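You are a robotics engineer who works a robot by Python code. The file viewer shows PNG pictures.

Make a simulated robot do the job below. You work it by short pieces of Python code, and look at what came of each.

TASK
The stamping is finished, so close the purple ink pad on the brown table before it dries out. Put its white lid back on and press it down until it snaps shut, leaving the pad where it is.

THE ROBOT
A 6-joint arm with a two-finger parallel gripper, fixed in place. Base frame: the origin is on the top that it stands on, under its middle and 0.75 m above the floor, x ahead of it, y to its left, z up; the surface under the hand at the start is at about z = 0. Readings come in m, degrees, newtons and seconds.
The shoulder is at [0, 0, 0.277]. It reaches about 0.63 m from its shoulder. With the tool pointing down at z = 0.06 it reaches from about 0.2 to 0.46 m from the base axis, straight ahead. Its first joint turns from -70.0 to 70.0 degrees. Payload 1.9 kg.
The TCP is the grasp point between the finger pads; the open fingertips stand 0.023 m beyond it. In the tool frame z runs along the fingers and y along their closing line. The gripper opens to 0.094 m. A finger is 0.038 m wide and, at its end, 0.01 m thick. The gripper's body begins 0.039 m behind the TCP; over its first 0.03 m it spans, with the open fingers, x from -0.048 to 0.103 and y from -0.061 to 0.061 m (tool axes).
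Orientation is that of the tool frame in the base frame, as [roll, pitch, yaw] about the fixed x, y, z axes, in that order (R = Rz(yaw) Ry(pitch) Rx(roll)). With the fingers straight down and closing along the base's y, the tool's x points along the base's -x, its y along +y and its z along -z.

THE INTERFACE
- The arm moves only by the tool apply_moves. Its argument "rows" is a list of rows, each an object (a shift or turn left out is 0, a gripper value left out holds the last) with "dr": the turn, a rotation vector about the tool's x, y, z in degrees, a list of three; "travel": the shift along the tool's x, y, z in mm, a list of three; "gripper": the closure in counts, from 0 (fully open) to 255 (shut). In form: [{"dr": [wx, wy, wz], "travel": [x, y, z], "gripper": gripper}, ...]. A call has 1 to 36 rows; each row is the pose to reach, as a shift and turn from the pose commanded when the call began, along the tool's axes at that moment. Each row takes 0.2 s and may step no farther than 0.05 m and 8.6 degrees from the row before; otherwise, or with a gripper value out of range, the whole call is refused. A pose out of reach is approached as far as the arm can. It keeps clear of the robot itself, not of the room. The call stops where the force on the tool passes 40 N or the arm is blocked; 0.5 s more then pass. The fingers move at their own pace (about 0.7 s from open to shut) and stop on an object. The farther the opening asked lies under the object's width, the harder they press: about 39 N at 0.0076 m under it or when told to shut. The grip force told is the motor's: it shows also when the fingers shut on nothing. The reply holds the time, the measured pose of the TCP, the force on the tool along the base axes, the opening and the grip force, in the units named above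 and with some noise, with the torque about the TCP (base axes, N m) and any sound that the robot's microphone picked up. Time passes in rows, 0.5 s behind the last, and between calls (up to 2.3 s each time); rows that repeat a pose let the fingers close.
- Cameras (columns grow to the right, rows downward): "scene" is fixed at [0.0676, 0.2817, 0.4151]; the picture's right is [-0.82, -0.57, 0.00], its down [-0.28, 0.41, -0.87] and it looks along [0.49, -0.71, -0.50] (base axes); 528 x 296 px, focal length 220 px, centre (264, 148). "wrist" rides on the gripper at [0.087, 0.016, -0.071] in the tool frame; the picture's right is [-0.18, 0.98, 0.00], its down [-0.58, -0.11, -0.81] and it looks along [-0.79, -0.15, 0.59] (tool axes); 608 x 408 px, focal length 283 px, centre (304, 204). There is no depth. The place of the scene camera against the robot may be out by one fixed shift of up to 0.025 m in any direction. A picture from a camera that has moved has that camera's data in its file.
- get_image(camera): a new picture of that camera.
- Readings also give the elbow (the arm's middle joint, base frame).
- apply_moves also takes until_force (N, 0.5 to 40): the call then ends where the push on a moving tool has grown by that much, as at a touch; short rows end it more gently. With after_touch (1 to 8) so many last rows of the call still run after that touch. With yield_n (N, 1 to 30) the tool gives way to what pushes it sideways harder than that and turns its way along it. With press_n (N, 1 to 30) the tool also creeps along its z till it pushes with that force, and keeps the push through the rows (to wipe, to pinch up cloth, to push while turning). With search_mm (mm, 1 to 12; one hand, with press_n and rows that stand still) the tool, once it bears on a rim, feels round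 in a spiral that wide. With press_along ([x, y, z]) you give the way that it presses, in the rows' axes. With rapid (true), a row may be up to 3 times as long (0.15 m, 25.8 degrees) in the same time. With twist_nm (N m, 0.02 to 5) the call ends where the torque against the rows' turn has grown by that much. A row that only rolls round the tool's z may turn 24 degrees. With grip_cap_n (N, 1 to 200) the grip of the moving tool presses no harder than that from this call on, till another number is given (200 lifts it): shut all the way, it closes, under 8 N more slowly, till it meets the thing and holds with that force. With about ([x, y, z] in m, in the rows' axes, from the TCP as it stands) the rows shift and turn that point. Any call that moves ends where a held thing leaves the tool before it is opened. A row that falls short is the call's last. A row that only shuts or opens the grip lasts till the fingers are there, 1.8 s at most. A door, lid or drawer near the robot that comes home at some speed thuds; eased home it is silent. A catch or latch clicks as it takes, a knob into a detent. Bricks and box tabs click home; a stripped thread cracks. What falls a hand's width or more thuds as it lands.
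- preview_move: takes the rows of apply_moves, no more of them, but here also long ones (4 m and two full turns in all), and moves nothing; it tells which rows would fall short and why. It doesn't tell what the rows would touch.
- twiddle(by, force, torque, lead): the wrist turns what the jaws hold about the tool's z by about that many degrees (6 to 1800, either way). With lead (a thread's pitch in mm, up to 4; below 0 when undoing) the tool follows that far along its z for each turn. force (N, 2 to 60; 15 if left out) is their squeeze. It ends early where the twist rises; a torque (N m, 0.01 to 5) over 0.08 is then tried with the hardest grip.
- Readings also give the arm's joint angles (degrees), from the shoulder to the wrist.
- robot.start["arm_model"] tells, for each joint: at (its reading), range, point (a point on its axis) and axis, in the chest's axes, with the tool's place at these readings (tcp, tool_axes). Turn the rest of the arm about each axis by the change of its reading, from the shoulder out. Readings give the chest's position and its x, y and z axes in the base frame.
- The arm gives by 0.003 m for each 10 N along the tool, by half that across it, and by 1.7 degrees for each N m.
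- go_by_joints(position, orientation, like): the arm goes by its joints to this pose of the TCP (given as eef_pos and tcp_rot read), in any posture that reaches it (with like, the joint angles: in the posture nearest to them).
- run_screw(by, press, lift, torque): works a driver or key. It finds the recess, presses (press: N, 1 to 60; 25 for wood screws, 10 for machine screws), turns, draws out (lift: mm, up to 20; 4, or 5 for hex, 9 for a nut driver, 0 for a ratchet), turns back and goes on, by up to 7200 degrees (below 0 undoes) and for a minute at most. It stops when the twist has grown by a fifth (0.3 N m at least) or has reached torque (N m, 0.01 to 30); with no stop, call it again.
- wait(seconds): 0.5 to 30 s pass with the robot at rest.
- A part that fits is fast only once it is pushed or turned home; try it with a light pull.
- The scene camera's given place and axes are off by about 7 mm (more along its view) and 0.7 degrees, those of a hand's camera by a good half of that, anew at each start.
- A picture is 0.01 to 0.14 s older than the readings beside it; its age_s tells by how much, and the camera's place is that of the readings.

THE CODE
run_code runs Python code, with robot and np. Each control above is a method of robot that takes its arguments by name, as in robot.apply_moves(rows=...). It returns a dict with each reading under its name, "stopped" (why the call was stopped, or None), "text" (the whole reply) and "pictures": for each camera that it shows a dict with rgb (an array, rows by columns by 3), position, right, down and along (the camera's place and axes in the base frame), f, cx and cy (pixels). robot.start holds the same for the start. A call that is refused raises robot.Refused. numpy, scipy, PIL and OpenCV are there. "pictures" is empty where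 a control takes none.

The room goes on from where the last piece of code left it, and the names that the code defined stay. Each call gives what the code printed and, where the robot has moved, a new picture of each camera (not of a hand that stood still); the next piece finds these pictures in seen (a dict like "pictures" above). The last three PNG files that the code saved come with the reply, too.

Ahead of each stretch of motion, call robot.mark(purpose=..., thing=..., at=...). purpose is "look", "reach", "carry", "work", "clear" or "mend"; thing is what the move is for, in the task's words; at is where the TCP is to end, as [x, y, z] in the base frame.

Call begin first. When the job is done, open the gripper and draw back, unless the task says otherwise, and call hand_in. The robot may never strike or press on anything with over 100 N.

Request:
begin()

```text
The code runs in /workdir/runs/start0.
time_s: 0.0
eef_pos: [0.2059, 0.1459, 0.2195]
tcp_rot: [180.0, 0.0, -180.0]
force: [0.6, 0.1, 0.5]
wrist_torque: [-0.01, 0.01, 0.0]
grip_width: 0.0939
grip_force: 0.1
joint angles: [-35.3, 16.4, 0.0, 120.5, -13.1, 50.1, 22.2]
elbow: [0.0808, 0.0575, 0.5154]
chest position: [0.0001, 0.0013, 0.2777]
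chest axes: [[1.0, -0.0004, 0.0], [0.0004, 1.0, 0.0], [0.0, 0.0, 1.0]]
at 0 s; pictures: scene, wrist
```

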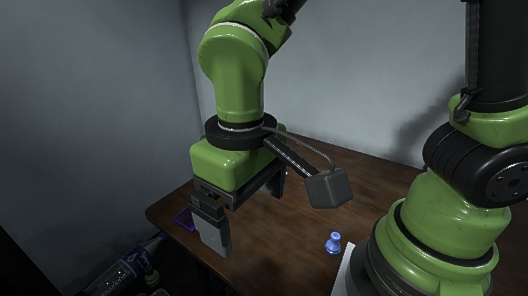

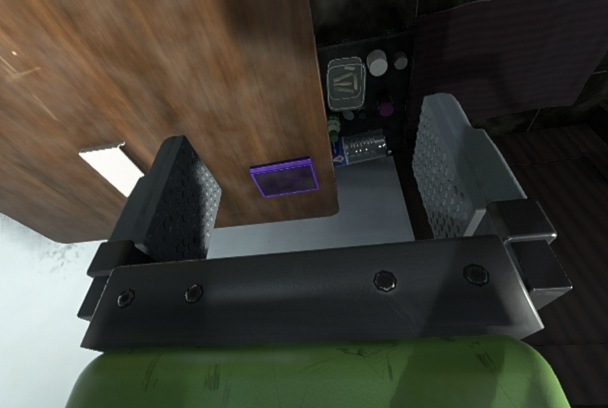

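```python
from PIL import Image
s=robot.start
print({k:v for k,v in s.items() if k not in('pictures',)})
for k,p in s['pictures'].items():
    print(k,{a:b for a,b in p.items() if a!='rgb'})
    im=Image.fromarray(p['rgb']); im.resize((im.width*3,im.height*3),Image.LANCZOS).save(k+'0.png')
```

```text
{'stopped': None, 'text': 'time_s: 0.0\neef_pos: [0.2059, 0.1459, 0.2195]\ntcp_rot: [180.0, 0.0, -180.0]\nforce: [0.6, 0.1, 0.5]\nwrist_torque: [-0.01, 0.01, 0.0]\ngrip_width: 0.0939\ngrip_force: 0.1\njoint angles: [-35.3, 16.4, 0.0, 120.5, -13.1, 50.1, 22.2]\nelbow: [0.0808, 0.0575, 0.5154]\nchest position: [0.0001, 0.0013, 0.2777]\nchest axes: [[1.0, -0.0004, 0.0], [0.0004, 1.0, 0.0], [0.0, 0.0, 1.0]]', 'time_s': 0.0, 'eef_pos': [0.2059, 0.1459, 0.2195], 'tcp_rot': [180.0, 0.0, -180.0], 'force': [0.6, 0.1, 0.5], 'wrist_torque': [-0.01, 0.01, 0.0], 'grip_width': 0.0939, 'grip_force': 0.1, 'joint angles': [-35.3, 16.4, 0.0, 120.5, -13.1, 50.1, 22.2], 'elbow': [0.0808, 0.0575, 0.5154], 'chest position': [0.0001, 0.0013, 0.2777], 'chest axes': [[1.0, -0.0004, 0.0], [0.0004, 1.0, 0.0], [0.0, 0.0, 1.0]], 'arm_model': {'at': [-35.32, 16.44, 0.0, 120.54, -13.11, 50.1, 22.16], 'range': [[-68.0, 68.0], [-84.0, 118.0], [0.0, 0.0], [2.0, 147.0], [-164.0, 164.0], [-164.0, 164.0], [-172.0, 172.0]], 'point': [[0.0, 0.0, -0.107], [0.0, 0.0, 0.0], [0.0178, 0.0126, 0.0741], [0.0785, 0.0556, 0.2402], [0.1291, 0.0915, 0.2095], [0.2057, 0.1458, 0.1088], [0.2057, 0.1458, 0.0488]], 'axis': [[0.0, 0.0, -1.0], [-0.5782, 0.8159, 0.0], [0.0, 0.0, 0.0], [-0.5782, 0.8159, 0.0], [0.5567, 0.3945, -0.7311], [-0.3264, 0.8024, -0.4997], [-0.0003, 0.0005, -1.0]], 'slides': [False, False, False, False, False, False, False], 'tcp': [0.2057, 0.1459, -0.0582], 'tool_axes': [[-1.0, 0.0004, 0.0003], [0.0004, 1.0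, 0.0005], [-0.0003, 0.0005, -1.0]]}}
scene {'position': array([0.0676, 0.2817, 0.4151]), 'right': array([-0.8247, -0.5656,  0.    ]), 'down': array([-0.2829,  0.4124, -0.866 ]), 'along': array([ 0.4898, -0.7141, -0.5001]), 'f': 219.8, 'cx': 264.0, 'cy': 148.0, 'age_s': 0.114}
wrist {'position': array([0.1199, 0.1636, 0.2903]), 'right': array([1.846e-01, 9.829e-01, 5.000e-04]), 'down': array([ 0.5814, -0.1097,  0.8062]), 'along': array([ 0.7923, -0.1485, -0.5917]), 'f': 282.8, 'cx': 304.0, 'cy': 204.0, 'age_s': 0.096}
at 0 s; pictures: scene0.png, wrist0.png
```

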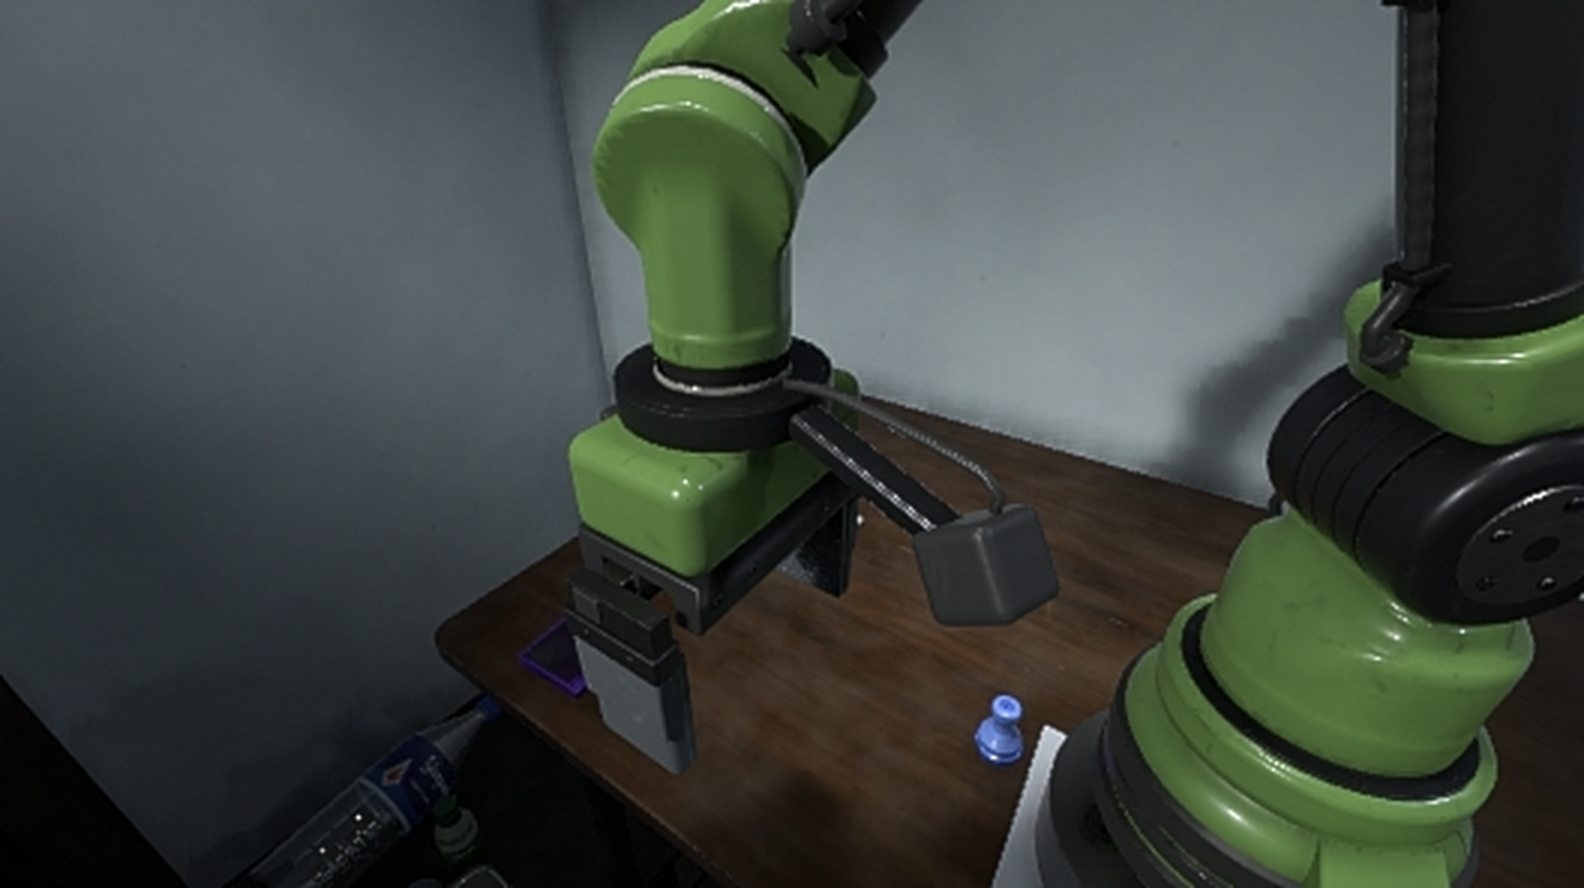

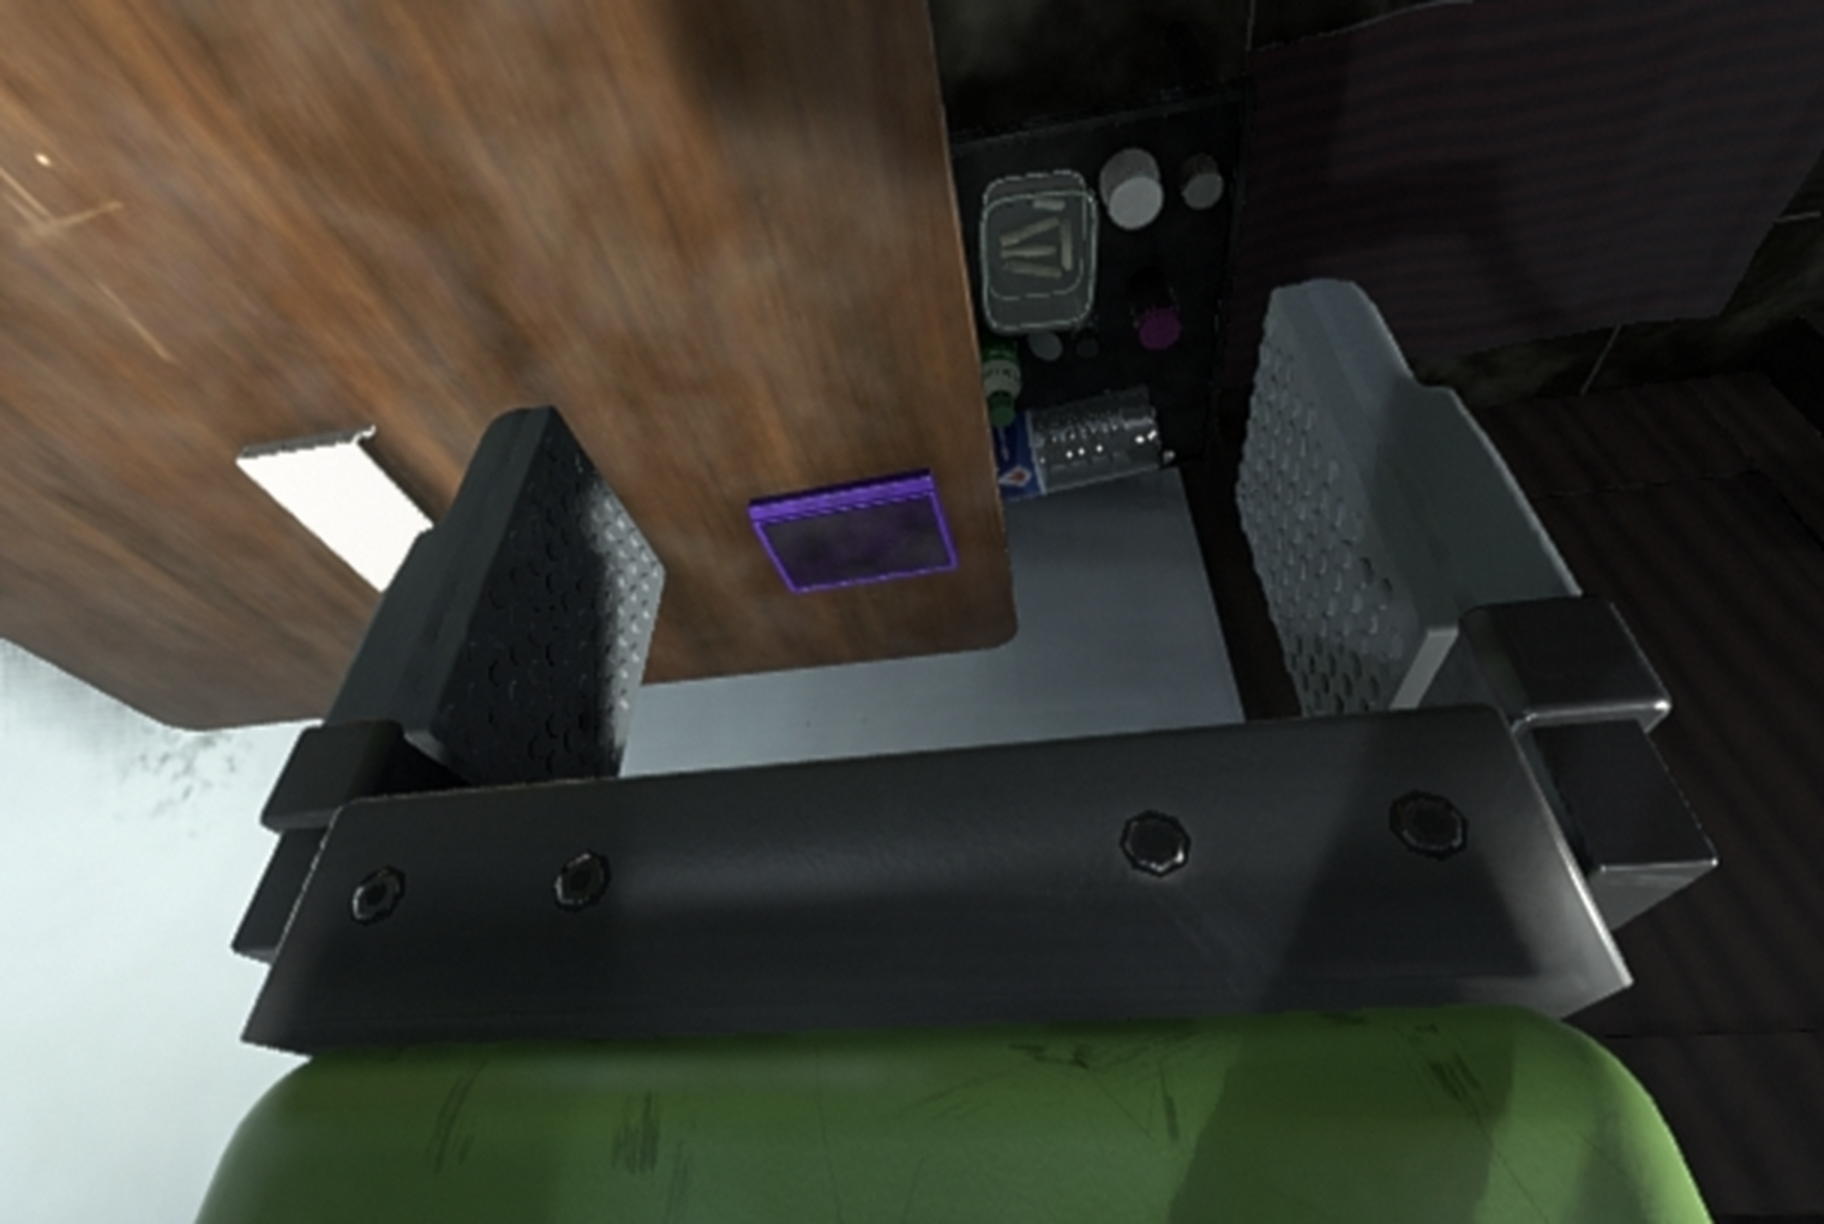

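```python
from scipy.spatial.transform import Rotation as Rot
import cv2
def ray(p,u,v):
    d=np.array(p['along'])+np.array(p['right'])*(u-p['cx'])/p['f']+np.array(p['down'])*(v-p['cy'])/p['f']
    return np.array(p['position']),d/np.linalg.norm(d)
def hit(p,u,v,z=0):
    o,d=ray(p,u,v); return o+d*(z-o[2])/d[2]
def proj(p,X):
    X=np.atleast_2d(X)-np.array(p['position'])
    a=X@np.array(p['along'])
    return np.c_[p['cx']+p['f']*(X@np.array(p['right']))/a,p['cy']+p['f']*(X@np.array(p['down']))/a]
def crop(p,box,sc,name,gamma=1.0):
    a=p['rgb']
    if gamma!=1: a=(255*(a/255.)**gamma).astype(np.uint8)
    im=Image.fromarray(a).crop(box); im=im.resize((im.width*sc,im.height*sc),Image.BICUBIC); im.save(name); return im
W0=s['pictures']['wrist'];S0=s['pictures']['scene']
for z in (0,0.01,0.02):
    print('z',z)
    for n,(u,v) in dict(p1=(752,519),p2=(933,490),p3=(957,568),p4=(794,594),b1=(750,502),b2=(929,470),l1=(237,461),l2=(357,443),l3=(432,525),l4=(385,590),lb1=(244,446),lb2=(374,427)).items():
        print(n,hit(W0,u/3,v/3,z).round(4))
for n,(u,v) in dict(a=(520,657),b=(576,692),lid=(860,520),stamp=(1000,750)).items(): print(n,hit(S0,u/3,v/3,0.01).round(4))
crop(W0,(235,140,335,215),12,'a.png');crop(W0,(65,125,165,210),12,'b.png');crop(S0,(160,195,220,245),16,'c.png',0.6)
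```

```text
z 0
p1 [0.416  0.0262 0.    ]
p2 [0.4125 0.1191 0.    ]
p3 [0.4736 0.122  0.    ]
p4 [0.4795 0.0287 0.    ]
b1 [0.4041 0.0294 0.    ]
b2 [0.399  0.1195 0.    ]
l1 [ 0.3338 -0.1959  0.    ]
l2 [ 0.3343 -0.1333  0.    ]
l3 [ 0.3902 -0.1347  0.    ]
l4 [ 0.4337 -0.1946  0.    ]
lb1 [ 0.3263 -0.1852  0.    ]
lb2 [ 0.3273 -0.1192  0.    ]
z 0.01
p1 [0.4058 0.031  0.01  ]
p2 [0.4024 0.1207 0.01  ]
p3 [0.4615 0.1235 0.01  ]
p4 [0.4671 0.0334 0.01  ]
b1 [0.3943 0.034  0.01  ]
b2 [0.3894 0.121  0.01  ]
l1 [ 0.3264 -0.1835  0.01  ]
l2 [ 0.3269 -0.123   0.01  ]
l3 [ 0.3809 -0.1245  0.01  ]
l4 [ 0.4229 -0.1822  0.01  ]
lb1 [ 0.3192 -0.1732  0.01  ]
lb2 [ 0.3201 -0.1094  0.01  ]
z 0.02
p1 [0.3956 0.0357 0.02  ]
p2 [0.3924 0.1222 0.02  ]
p3 [0.4493 0.1249 0.02  ]
p4 [0.4548 0.038  0.02  ]
b1 [0.3845 0.0386 0.02  ]
b2 [0.3798 0.1225 0.02  ]
l1 [ 0.319  -0.1712  0.02  ]
l2 [ 0.3195 -0.1128  0.02  ]
l3 [ 0.3716 -0.1142  0.02  ]
l4 [ 0.4121 -0.1699  0.02  ]
lb1 [ 0.3121 -0.1612  0.02  ]
lb2 [ 0.313  -0.0997  0.02  ]
a [0.4513 0.1011 0.01  ]
b [0.3882 0.0984 0.01  ]
lid [ 0.3189 -0.2078  0.01  ]
stamp [ 0.1118 -0.0332  0.01  ]
at 0 s; pictures: a.png, b.png, c.png
```

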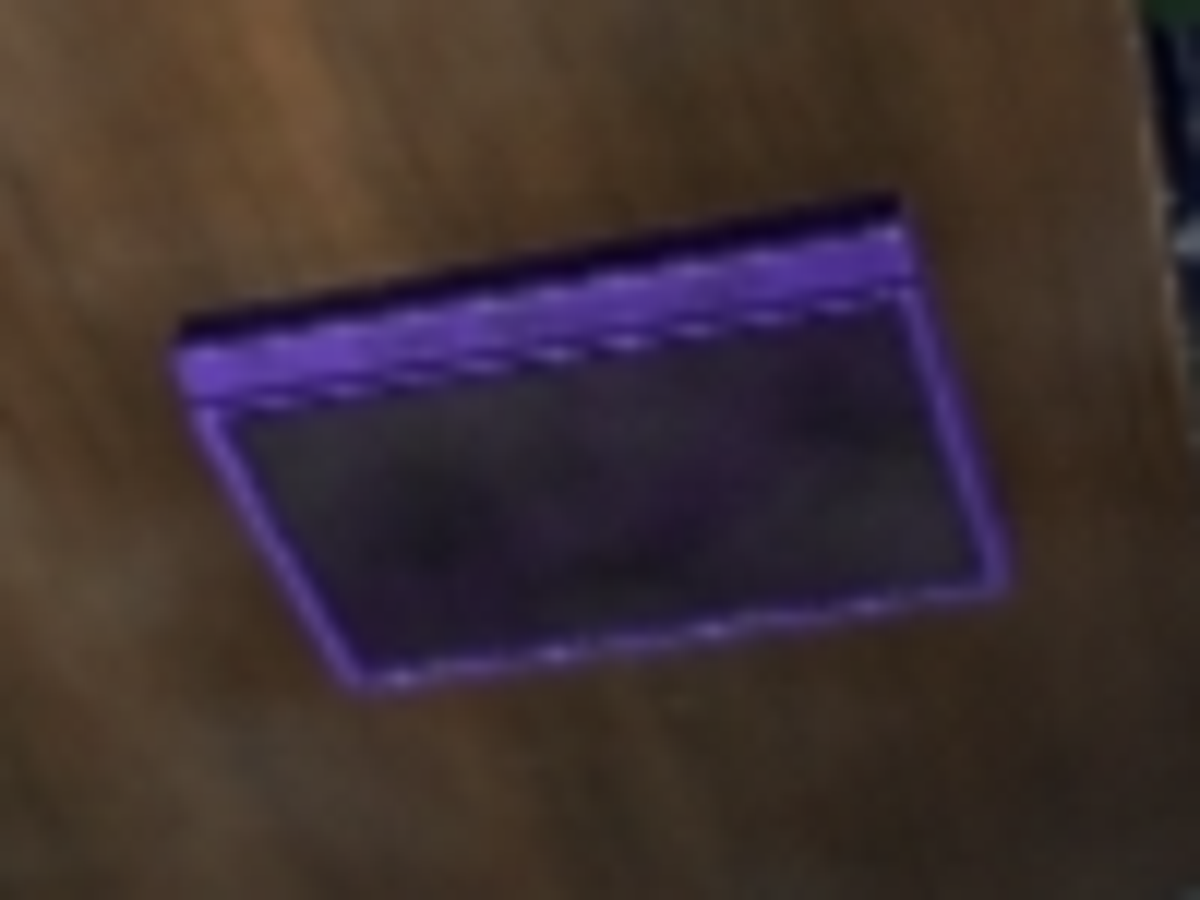

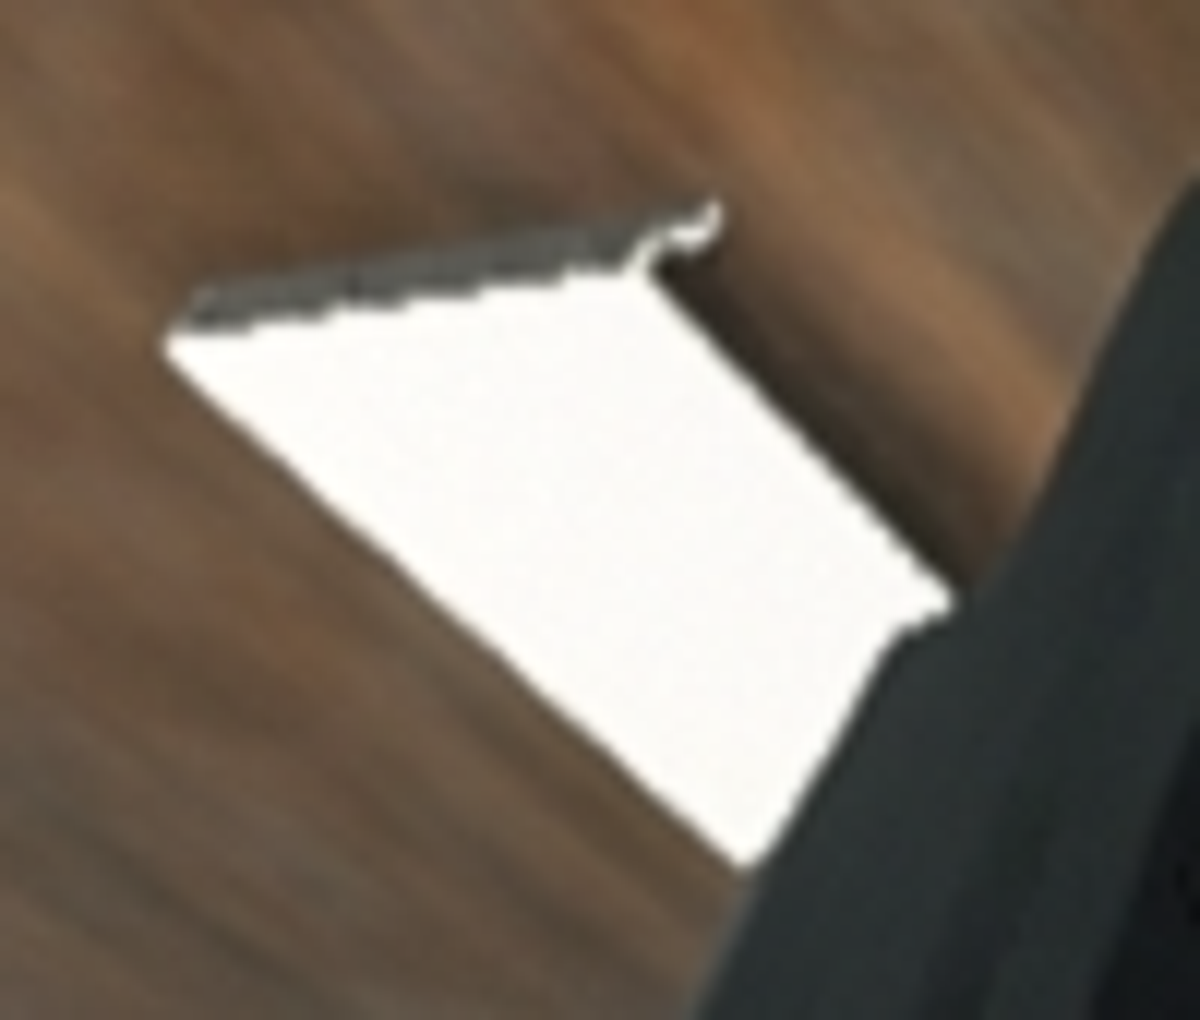

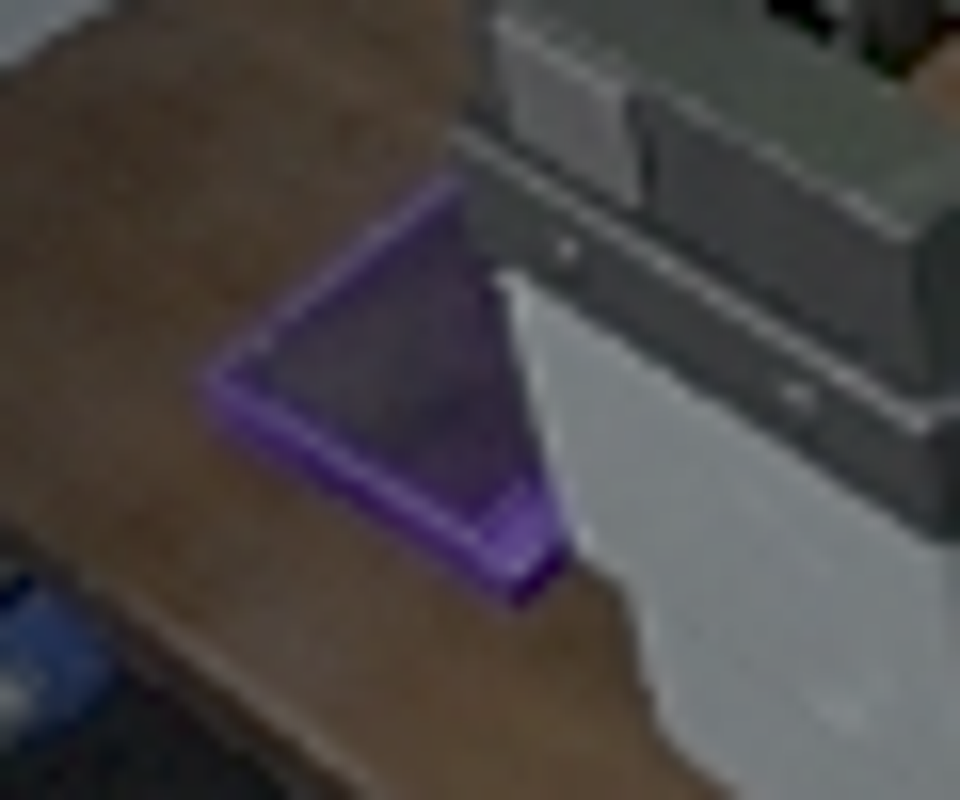

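```python
R0=np.diag([-1.,1,-1])
def Rz(a): return Rot.from_euler('z',a,degrees=True).as_matrix()
def Rtool(yaw): return Rz(yaw)@R0
cmdP=np.array(s['eef_pos']);cmdR=R0.copy()
def row(P,R,g=None):
    r={'travel':[float(x) for x in cmdR.T@(np.array(P)-cmdP)*1000],'dr':[float(x) for x in Rot.from_matrix(cmdR.T@R).as_rotvec(degrees=True)]}
    if g is not None: r['gripper']=int(round(g))
    return r
for yaw in (92,-88):
    r=robot.preview_move(rows=[row([0.29,0.03,0.15],R0),row([0.375,-0.153,0.09],R0),row([0.375,-0.153,0.024],R0),row([0.375,-0.153,0.08],R0),row([0.435,0.077,0.08],Rtool(yaw)),row([0.435,0.077,0.02],Rtool(yaw)),row([0.445,0.08,0.01],Rtool(yaw))])
    print(r['text'])
```

```text
every row is in reach
every row is in reach
at 0 s; pictures: scene, wrist
```

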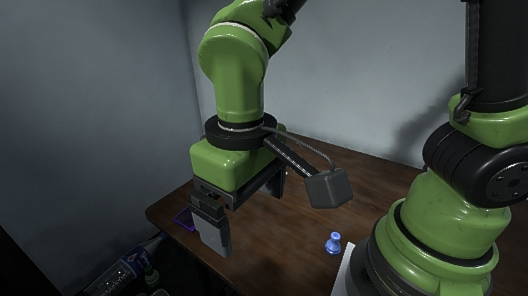

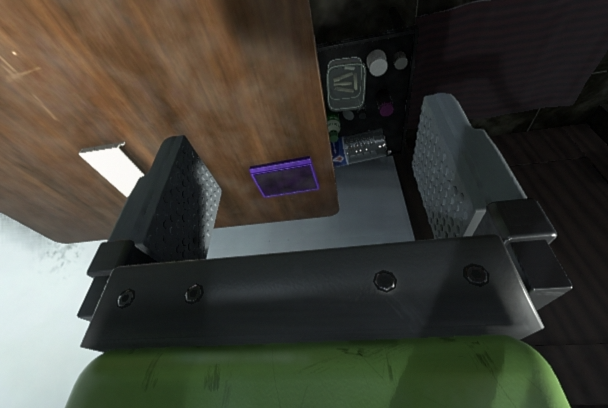

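```python
def Rof(r): return Rot.from_euler('xyz',r['tcp_rot'],degrees=True).as_matrix()
camT=dict(position=R0.T@(W0['position']-np.array(s['eef_pos'])),right=R0.T@W0['right'],down=R0.T@W0['down'],along=R0.T@W0['along'])
print(camT)
def vcam(P,R):
    return dict(position=np.array(P)+R@camT['position'],right=R@camT['right'],down=R@camT['down'],along=R@camT['along'],f=W0['f'],cx=304,cy=204)
padc=np.array([[0.394,0.033,0.01],[0.39,0.121,0.01],[0.4615,0.1235,0.01],[0.467,0.033,0.01]])
lidc=np.array([[0.326,-0.1835,0.01],[0.327,-0.115,0.01],[0.423,-0.115,0.01],[0.423,-0.183,0.01]])
for P in ([0.29,0.04,0.16],[0.31,0.04,0.14],[0.32,0.05,0.14],[0.33,0.05,0.13],[0.34,-0.15,0.11],[0.35,-0.15,0.09],[0.375,-0.153,0.07]):
    c=vcam(P,R0);print(P,proj(c,padc).round().tolist(),proj(c,lidc).round().tolist())
def avgimg(cam,n=6):
    ims=[robot.get_image(camera=cam) for _ in range(n)]
    p=dict(ims[-1]['pictures'][cam]); p['rgb']=np.mean([i['pictures'][cam]['rgb'] for i in ims],0).round().astype(np.uint8)
    for k in ('position','right','down','along'): p[k]=np.mean([i['pictures'][cam][k] for i in ims],0)
    print(ims[-1]['text'])
    return p
W0=avgimg('wrist');S0=avgimg('scene')
```

```text
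{'position': array([ 0.086 ,  0.0177, -0.0708]), 'right': array([-1.846e-01,  9.829e-01, -5.000e-04]), 'down': array([-0.5814, -0.1097, -0.8062]), 'along': array([-0.7923, -0.1485,  0.5917])}
[0.29, 0.04, 0.16] [[315.0, 140.0], [406.0, 123.0], [402.0, 173.0], [324.0, 186.0]] [[73.0, 117.0], [140.0, 106.0], [193.0, 177.0], [141.0, 184.0]]
[0.31, 0.04, 0.14] [[312.0, 138.0], [413.0, 119.0], [407.0, 174.0], [322.0, 188.0]] [[42.0, 113.0], [115.0, 100.0], [179.0, 179.0], [123.0, 186.0]]
[0.32, 0.05, 0.14] [[299.0, 131.0], [402.0, 111.0], [398.0, 169.0], [312.0, 183.0]] [[20.0, 104.0], [95.0, 91.0], [166.0, 173.0], [108.0, 181.0]]
[0.33, 0.05, 0.13] [[296.0, 129.0], [406.0, 108.0], [401.0, 170.0], [311.0, 184.0]] [[-1.0, 101.0], [78.0, 86.0], [157.0, 174.0], [97.0, 182.0]]
[0.34, -0.15, 0.11] [[588.0, 92.0], [757.0, 61.0], [664.0, 148.0], [537.0, 167.0]] [[241.0, 50.0], [359.0, 28.0], [363.0, 154.0], [282.0, 164.0]]
[0.35, -0.15, 0.09] [[618.0, 96.0], [812.0, 62.0], [696.0, 157.0], [555.0, 177.0]] [[229.0, 49.0], [363.0, 24.0], [366.0, 163.0], [278.0, 174.0]]
[0.375, -0.153, 0.07] [[689.0, 73.0], [945.0, 27.0], [765.0, 150.0], [594.0, 174.0]] [[203.0, 9.0], [377.0, -28.0], [374.0, 157.0], [271.0, 171.0]]
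taken
taken
at 0 s; pictures: none, as the robot has not moved
```

```python
from scipy.spatial.transform import Slerp
def ease(t): return t*t*(3-2*t)
def brief(r):
    print(r['text'])
def go(P,R=None,n=8,g=None,ctrl=None,hold=0,**kw):
    """smooth move; ctrl = Bezier control points in between"""
    global cmdP,cmdR
    R=cmdR if R is None else R
    pts=[cmdP]+[np.array(c,float) for c in (ctrl or [])]+[np.array(P,float)]
    sl=Slerp([0,1],Rot.from_matrix([cmdR,R]))
    rows=[]
    for i in range(1,n+1):
        t=ease(i/n); q=list(pts)
        while len(q)>1: q=[a*(1-t)+b*t for a,b in zip(q,q[1:])]
        rows.append(row(q[0],sl(t).as_matrix(),g))
    rows+= [rows[-1]]*hold
    r=robot.apply_moves(rows=rows,**kw)
    if r['stopped']: cmdP=np.array(r['eef_pos']);cmdR=Rof(r)
    else: cmdP=np.array(P,float);cmdR=R.copy()
    brief(r);return r
robot.mark(purpose='reach',thing='white lid',at=[0.375,-0.153,0.026])
r=go([0.315,0.055,0.14],n=7)
W1=avgimg('wrist');S1=avgimg('scene')
crop(W1,(270,95,420,205),9,'a.png',0.8);crop(S1,(140,130,340,260),7,'b.png',0.7)
```

```text
time_s: 2.1
eef_pos: [0.3141, 0.0553, 0.1392]
tcp_rot: [180.0, 0.0, -180.0]
force: [-0.2, 0.4, -0.9]
wrist_torque: [0.02, 0.0, -0.01]
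grip_width: 0.0939
grip_force: 0.1
joint angles: [-10.0, 40.0, 0.0, 105.1, -10.4, 40.5, -0.5]
elbow: [0.1807, 0.0323, 0.4578]
joints allow a turn about the tool's z of: [170.0, -170.0]
chest position: [0.0001, 0.0013, 0.2777]
chest axes: [[1.0, 0.0, 0.0], [0.0, 1.0, 0.0], [0.0, 0.0, 1.0]]
taken
taken
at 2 s; pictures: scene, wrist, a.png, b.png
```

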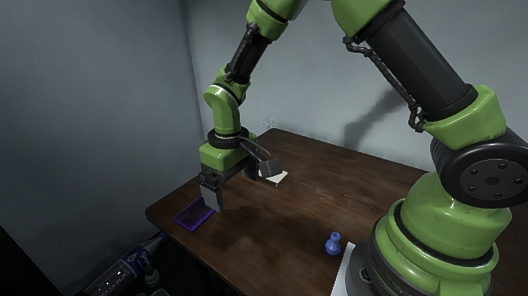

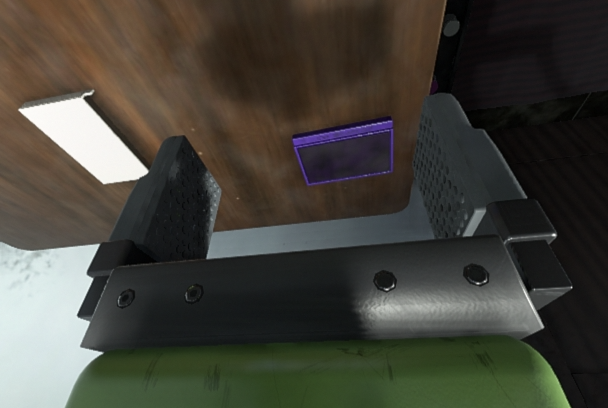

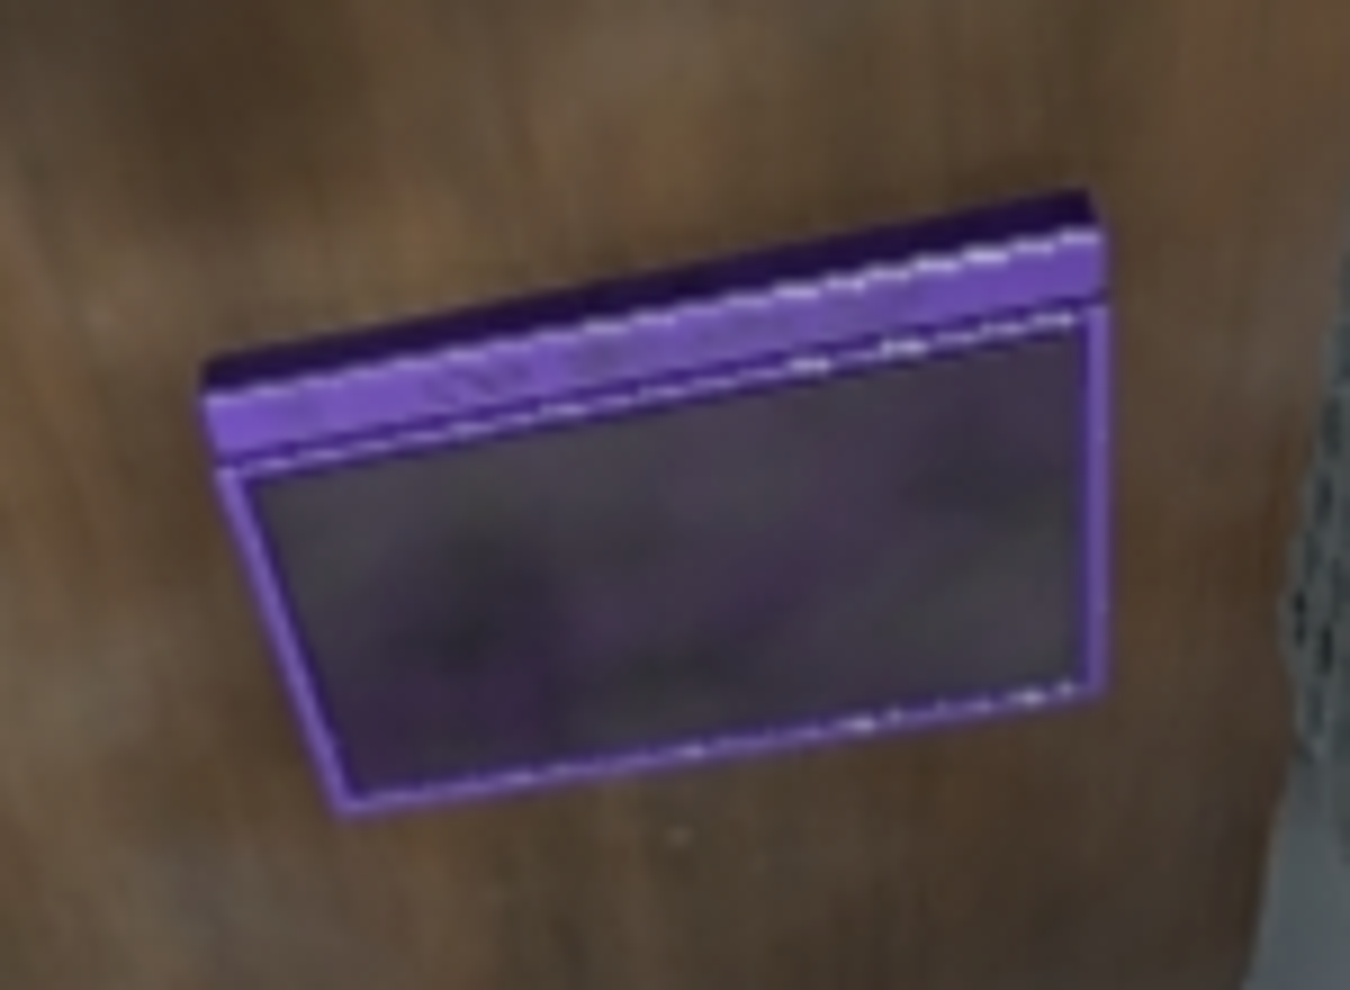

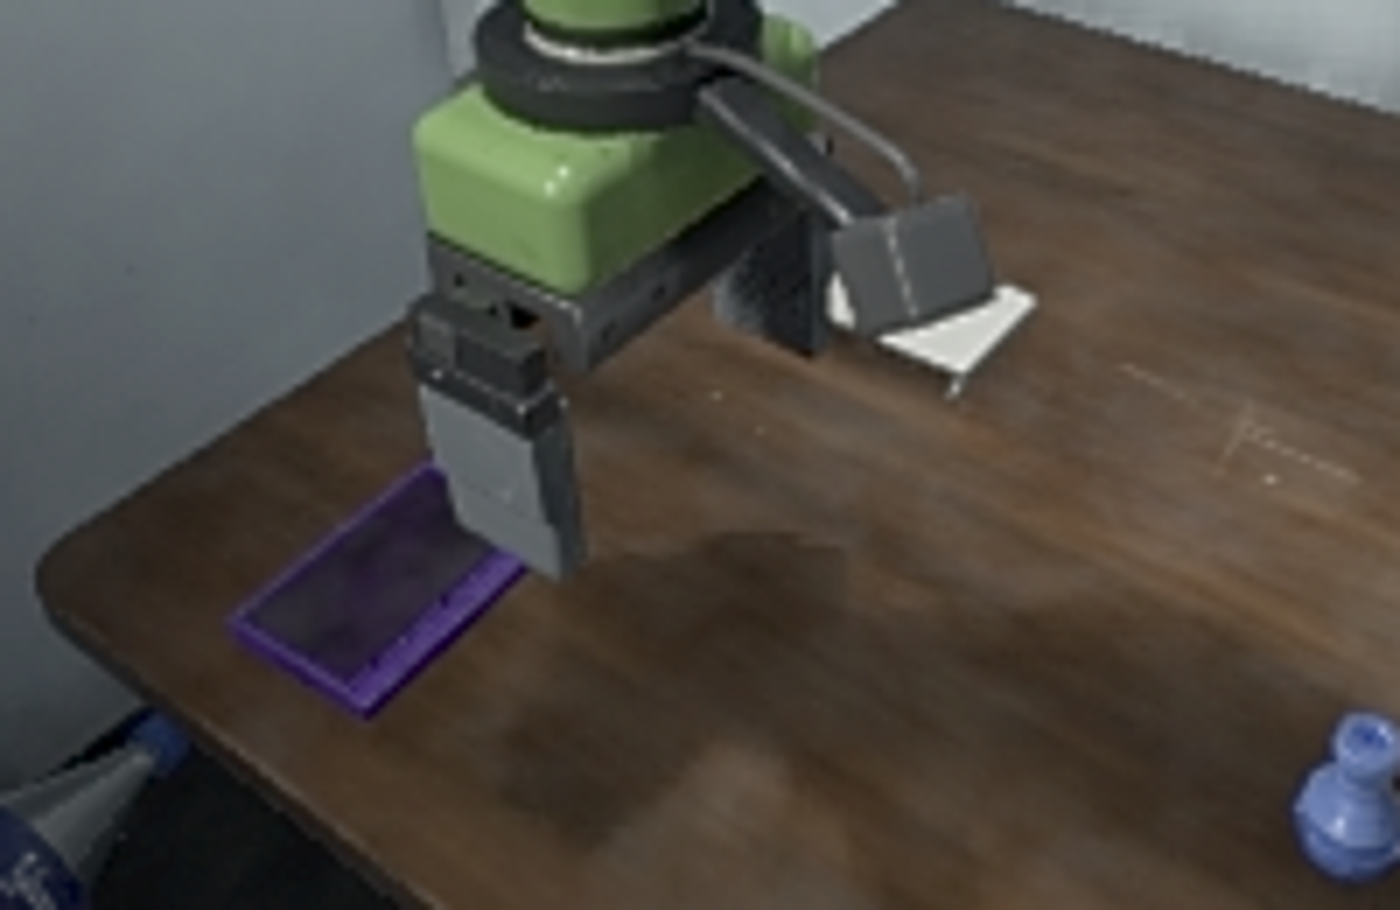

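```python
crop(W1,(10,80,160,195),9,'a.png',0.7)
def tri(*obs):
    A=np.zeros((3,3));b=np.zeros(3)
    for p,u,v in obs:
        o,d=ray(p,u,v);M=np.eye(3)-np.outer(d,d);A+=M;b+=M@o
    X=np.linalg.solve(A,b)
    return X.round(4),[ (proj(p,X)[0]-[u,v]).round(1).tolist() for p,u,v in obs]
def c0(x,y): return (W0,235+x/12,140+y/12)
def c1(x,y): return (W1,270+x/9,95+y/9)
for n,a,b in [('rim near -y',(188,412),(215,472)),('rim near +y',(922,287),(1110,308)),('rim far +y',(1012,592),(1108,694)),('rim far -y',(352,697),(338,820)),('ledge -y',(170,350),(200,398)),('ledge +y',(908,225),(1104,232)),('bot -y',(183,318),(203,360)),('bot +y',(895,192),(1088,187))]:
    print(n,tri(c0(*a),c1(*b)))
```

```text
rim near -y (array([0.4136, 0.0271, 0.0041]), [[-0.3, -0.5], [0.5, 0.7]])
rim near +y (array([0.4089, 0.1206, 0.0039]), [[-0.2, -0.5], [0.3, 0.8]])
rim far +y (array([0.4652, 0.1234, 0.0061]), [[-0.1, -0.5], [0.2, 0.6]])
rim far -y (array([0.4756, 0.0293, 0.0023]), [[-0.1, -0.4], [0.2, 0.6]])
ledge -y (array([0.406 , 0.027 , 0.0007]), [[-0.3, -0.5], [0.5, 0.7]])
ledge +y (array([0.4019, 0.1201, 0.0006]), [[-0.2, -0.5], [0.3, 0.7]])
bot -y (array([ 0.4071,  0.0272, -0.0062]), [[-0.5, -0.7], [0.7, 1.0]])
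bot +y (array([ 0.3987,  0.119 , -0.0023]), [[-0.3, -0.6], [0.4, 1.0]])
at 2 s; pictures: a.png
```

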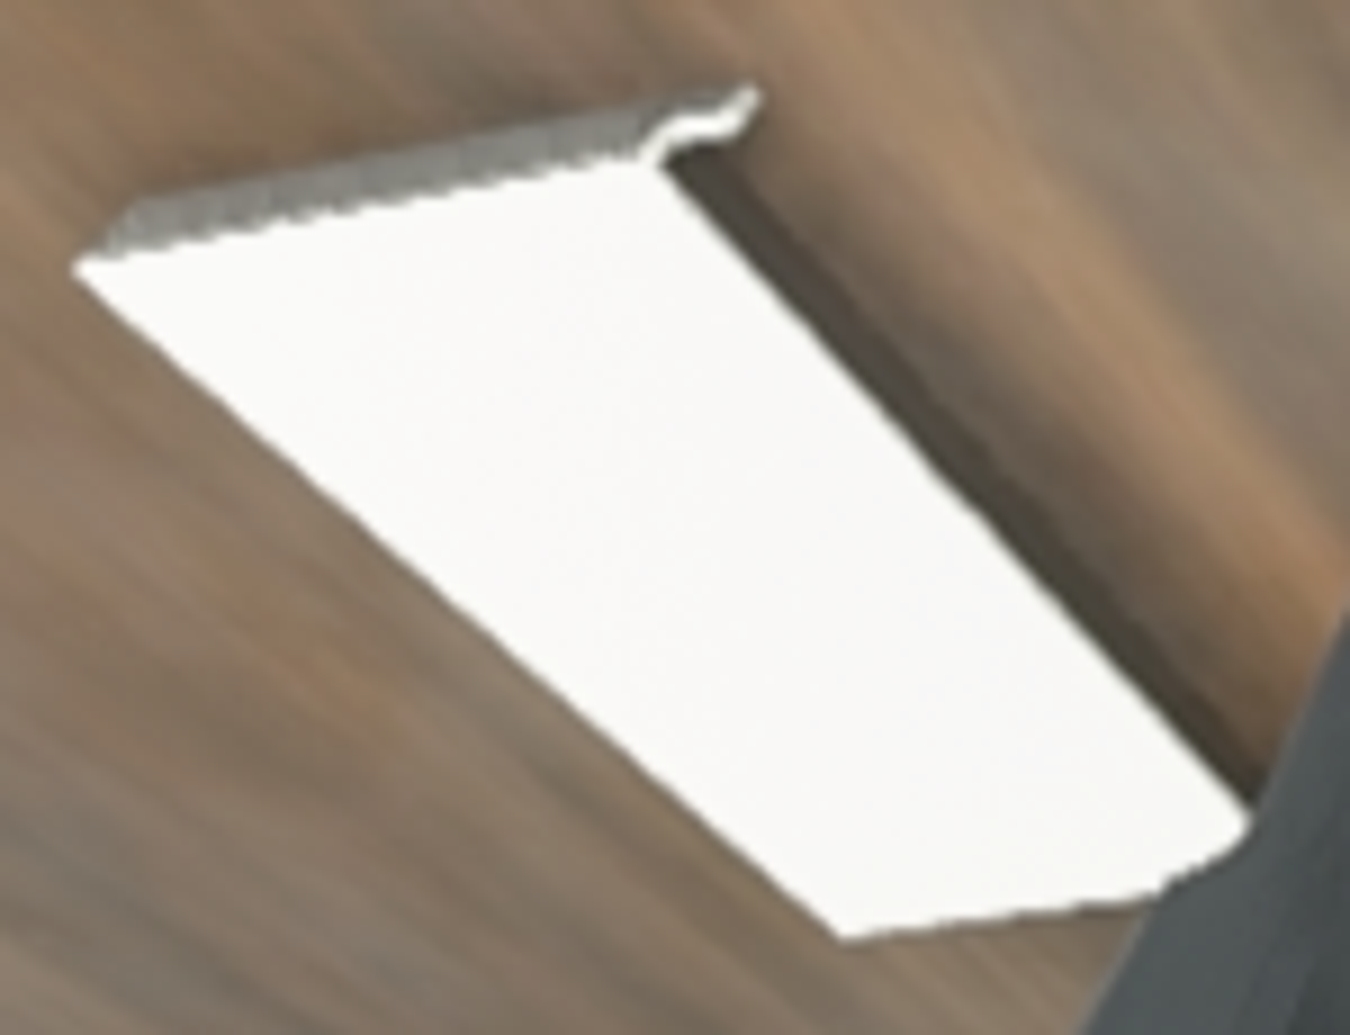

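```python
def d0(x,y): return (W0,65+x/12,125+y/12)
def d1(x,y): return (W1,10+x/9,80+y/9)
print(tri(d0(160,343),d1(70,266)),tri(d0(645,268),d1(655,157)),tri(d0(718,198),d1(757,85)),tri(d0(205,290),d1(132,203)))
print(hit(W1,*d1(840,940)[1:],0.005))
r=go([0.35,-0.158,0.10],n=9)
W2=avgimg('wrist');S2=avgimg('scene')
crop(W2,(210,10,410,200),6,'a.png',0.8);crop(S2,(160,180,235,245),16,'b.png',0.6)
```

```text
(array([ 0.3205, -0.1751,  0.0181]), [[-0.4, 0.3], [0.7, -0.5]]) (array([ 0.3214, -0.117 ,  0.017 ]), [[-0.7, 0.3], [1.2, -0.4]]) (array([ 0.323 , -0.1147,  0.0045]), [[-0.7, 0.2], [1.2, -0.3]]) (array([ 0.3193, -0.1717,  0.0117]), [[-0.4, 0.3], [0.6, -0.4]])
[ 0.42601363 -0.19482519  0.005     ]
time_s: 4.5
eef_pos: [0.3497, -0.1558, 0.099]
tcp_rot: [179.9, 0.0, -180.0]
force: [0.3, 0.5, 0.5]
wrist_torque: [-0.01, -0.01, -0.04]
grip_width: 0.0939
grip_force: 0.1
joint angles: [24.2, 56.7, 0.0, 80.7, -13.0, 49.8, -37.3]
elbow: [0.2108, -0.0927, 0.3954]
joints allow a turn about the tool's z of: [210.0, -130.0]
chest position: [0.0001, 0.0013, 0.2777]
chest axes: [[1.0, 0.0, 0.0], [0.0, 1.0, 0.0], [0.0, 0.0, 1.0]]
taken
taken
at 4 s; pictures: scene, wrist, a.png, b.png
```

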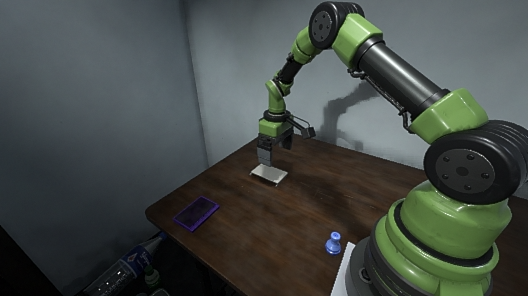

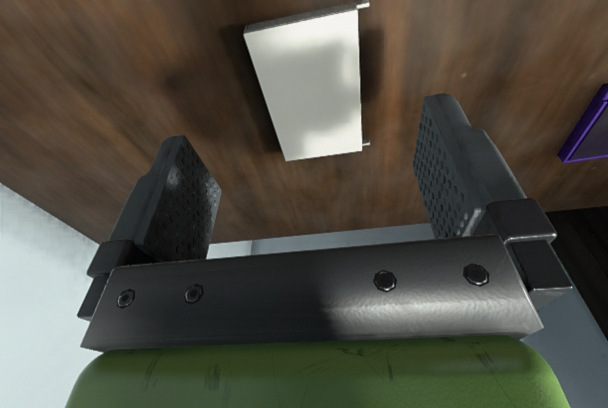

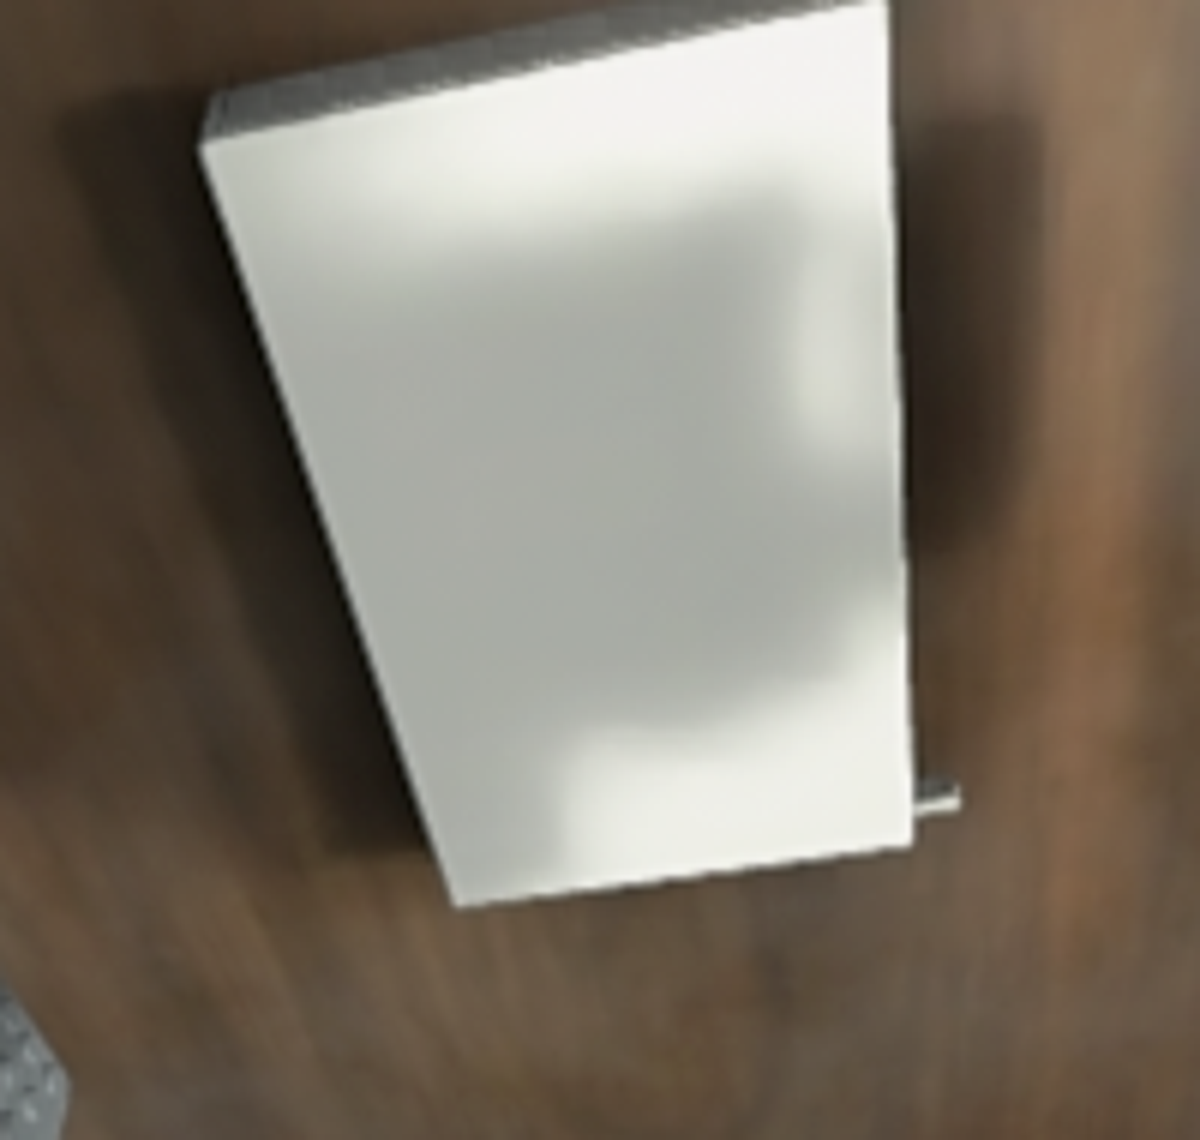

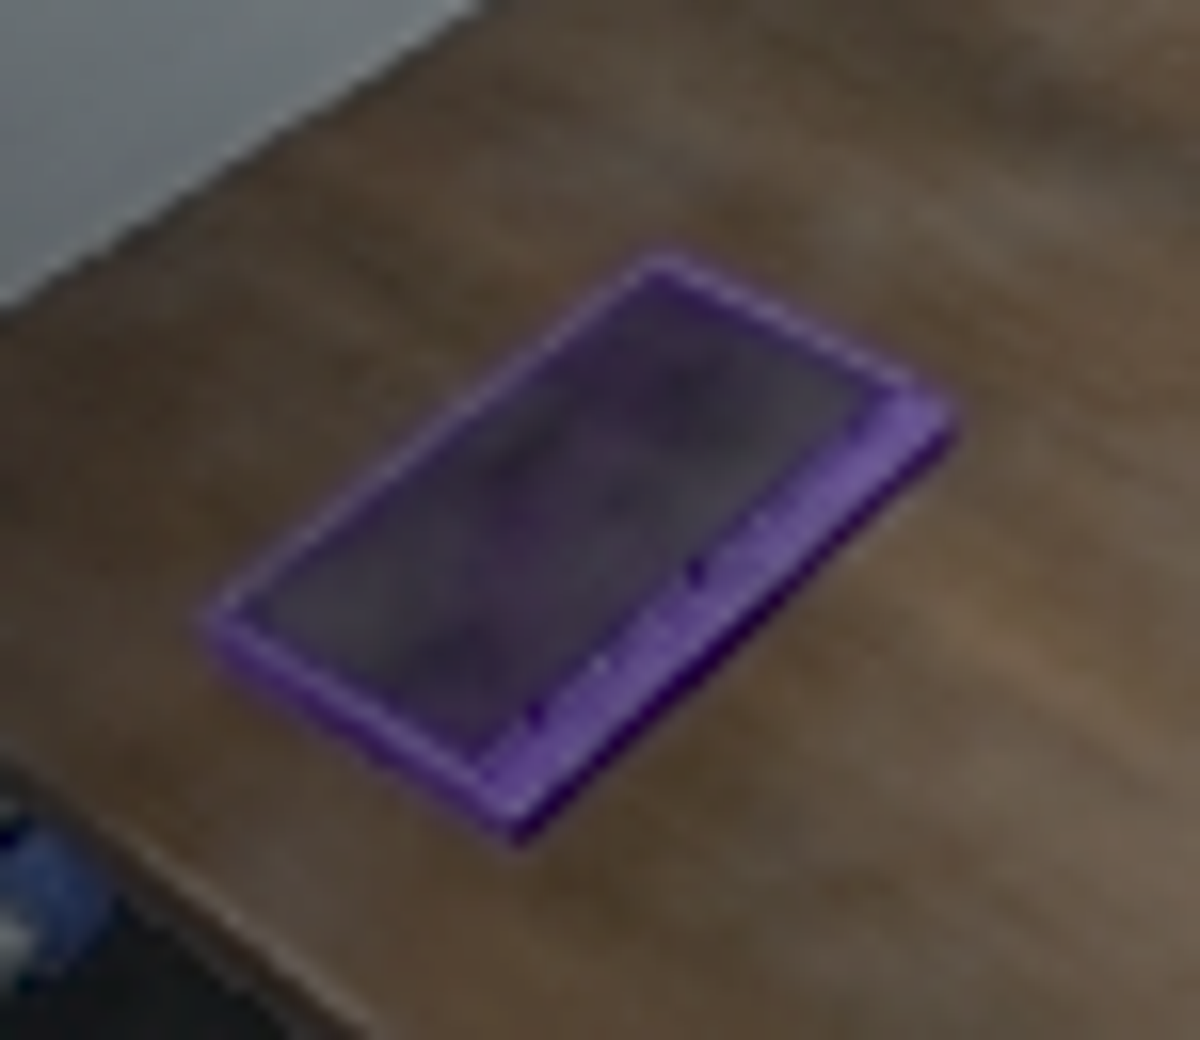

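```python
W2a=W2
W2=avgimg('wrist');S2=avgimg('scene')
print(W2a['position'],W2['position'],seen['wrist']['position'],W1['position'],W2['age_s'])
crop(W2,(235,0,385,60),10,'a.png',0.7);crop(W2,(275,120,385,175),12,'b.png',0.7)
a=crop(W2,(545,75,608,175),10,'t.png',0.6);b=crop(S2,(240,150,300,195),18,'t.png',0.6)
im=Image.new('RGB',(a.width+b.width,1000));im.paste(a,(0,0));im.paste(b,(a.width,0));im.save('c.png')
import os;os.remove('t.png')
```

```text
taken
taken
[ 0.2637 -0.1396  0.1701] [ 0.2637 -0.1396  0.1701] [ 0.2637 -0.1396  0.1701] [0.229  0.0712 0.2107] 0.099
at 4 s; pictures: a.png, b.png, c.png
```

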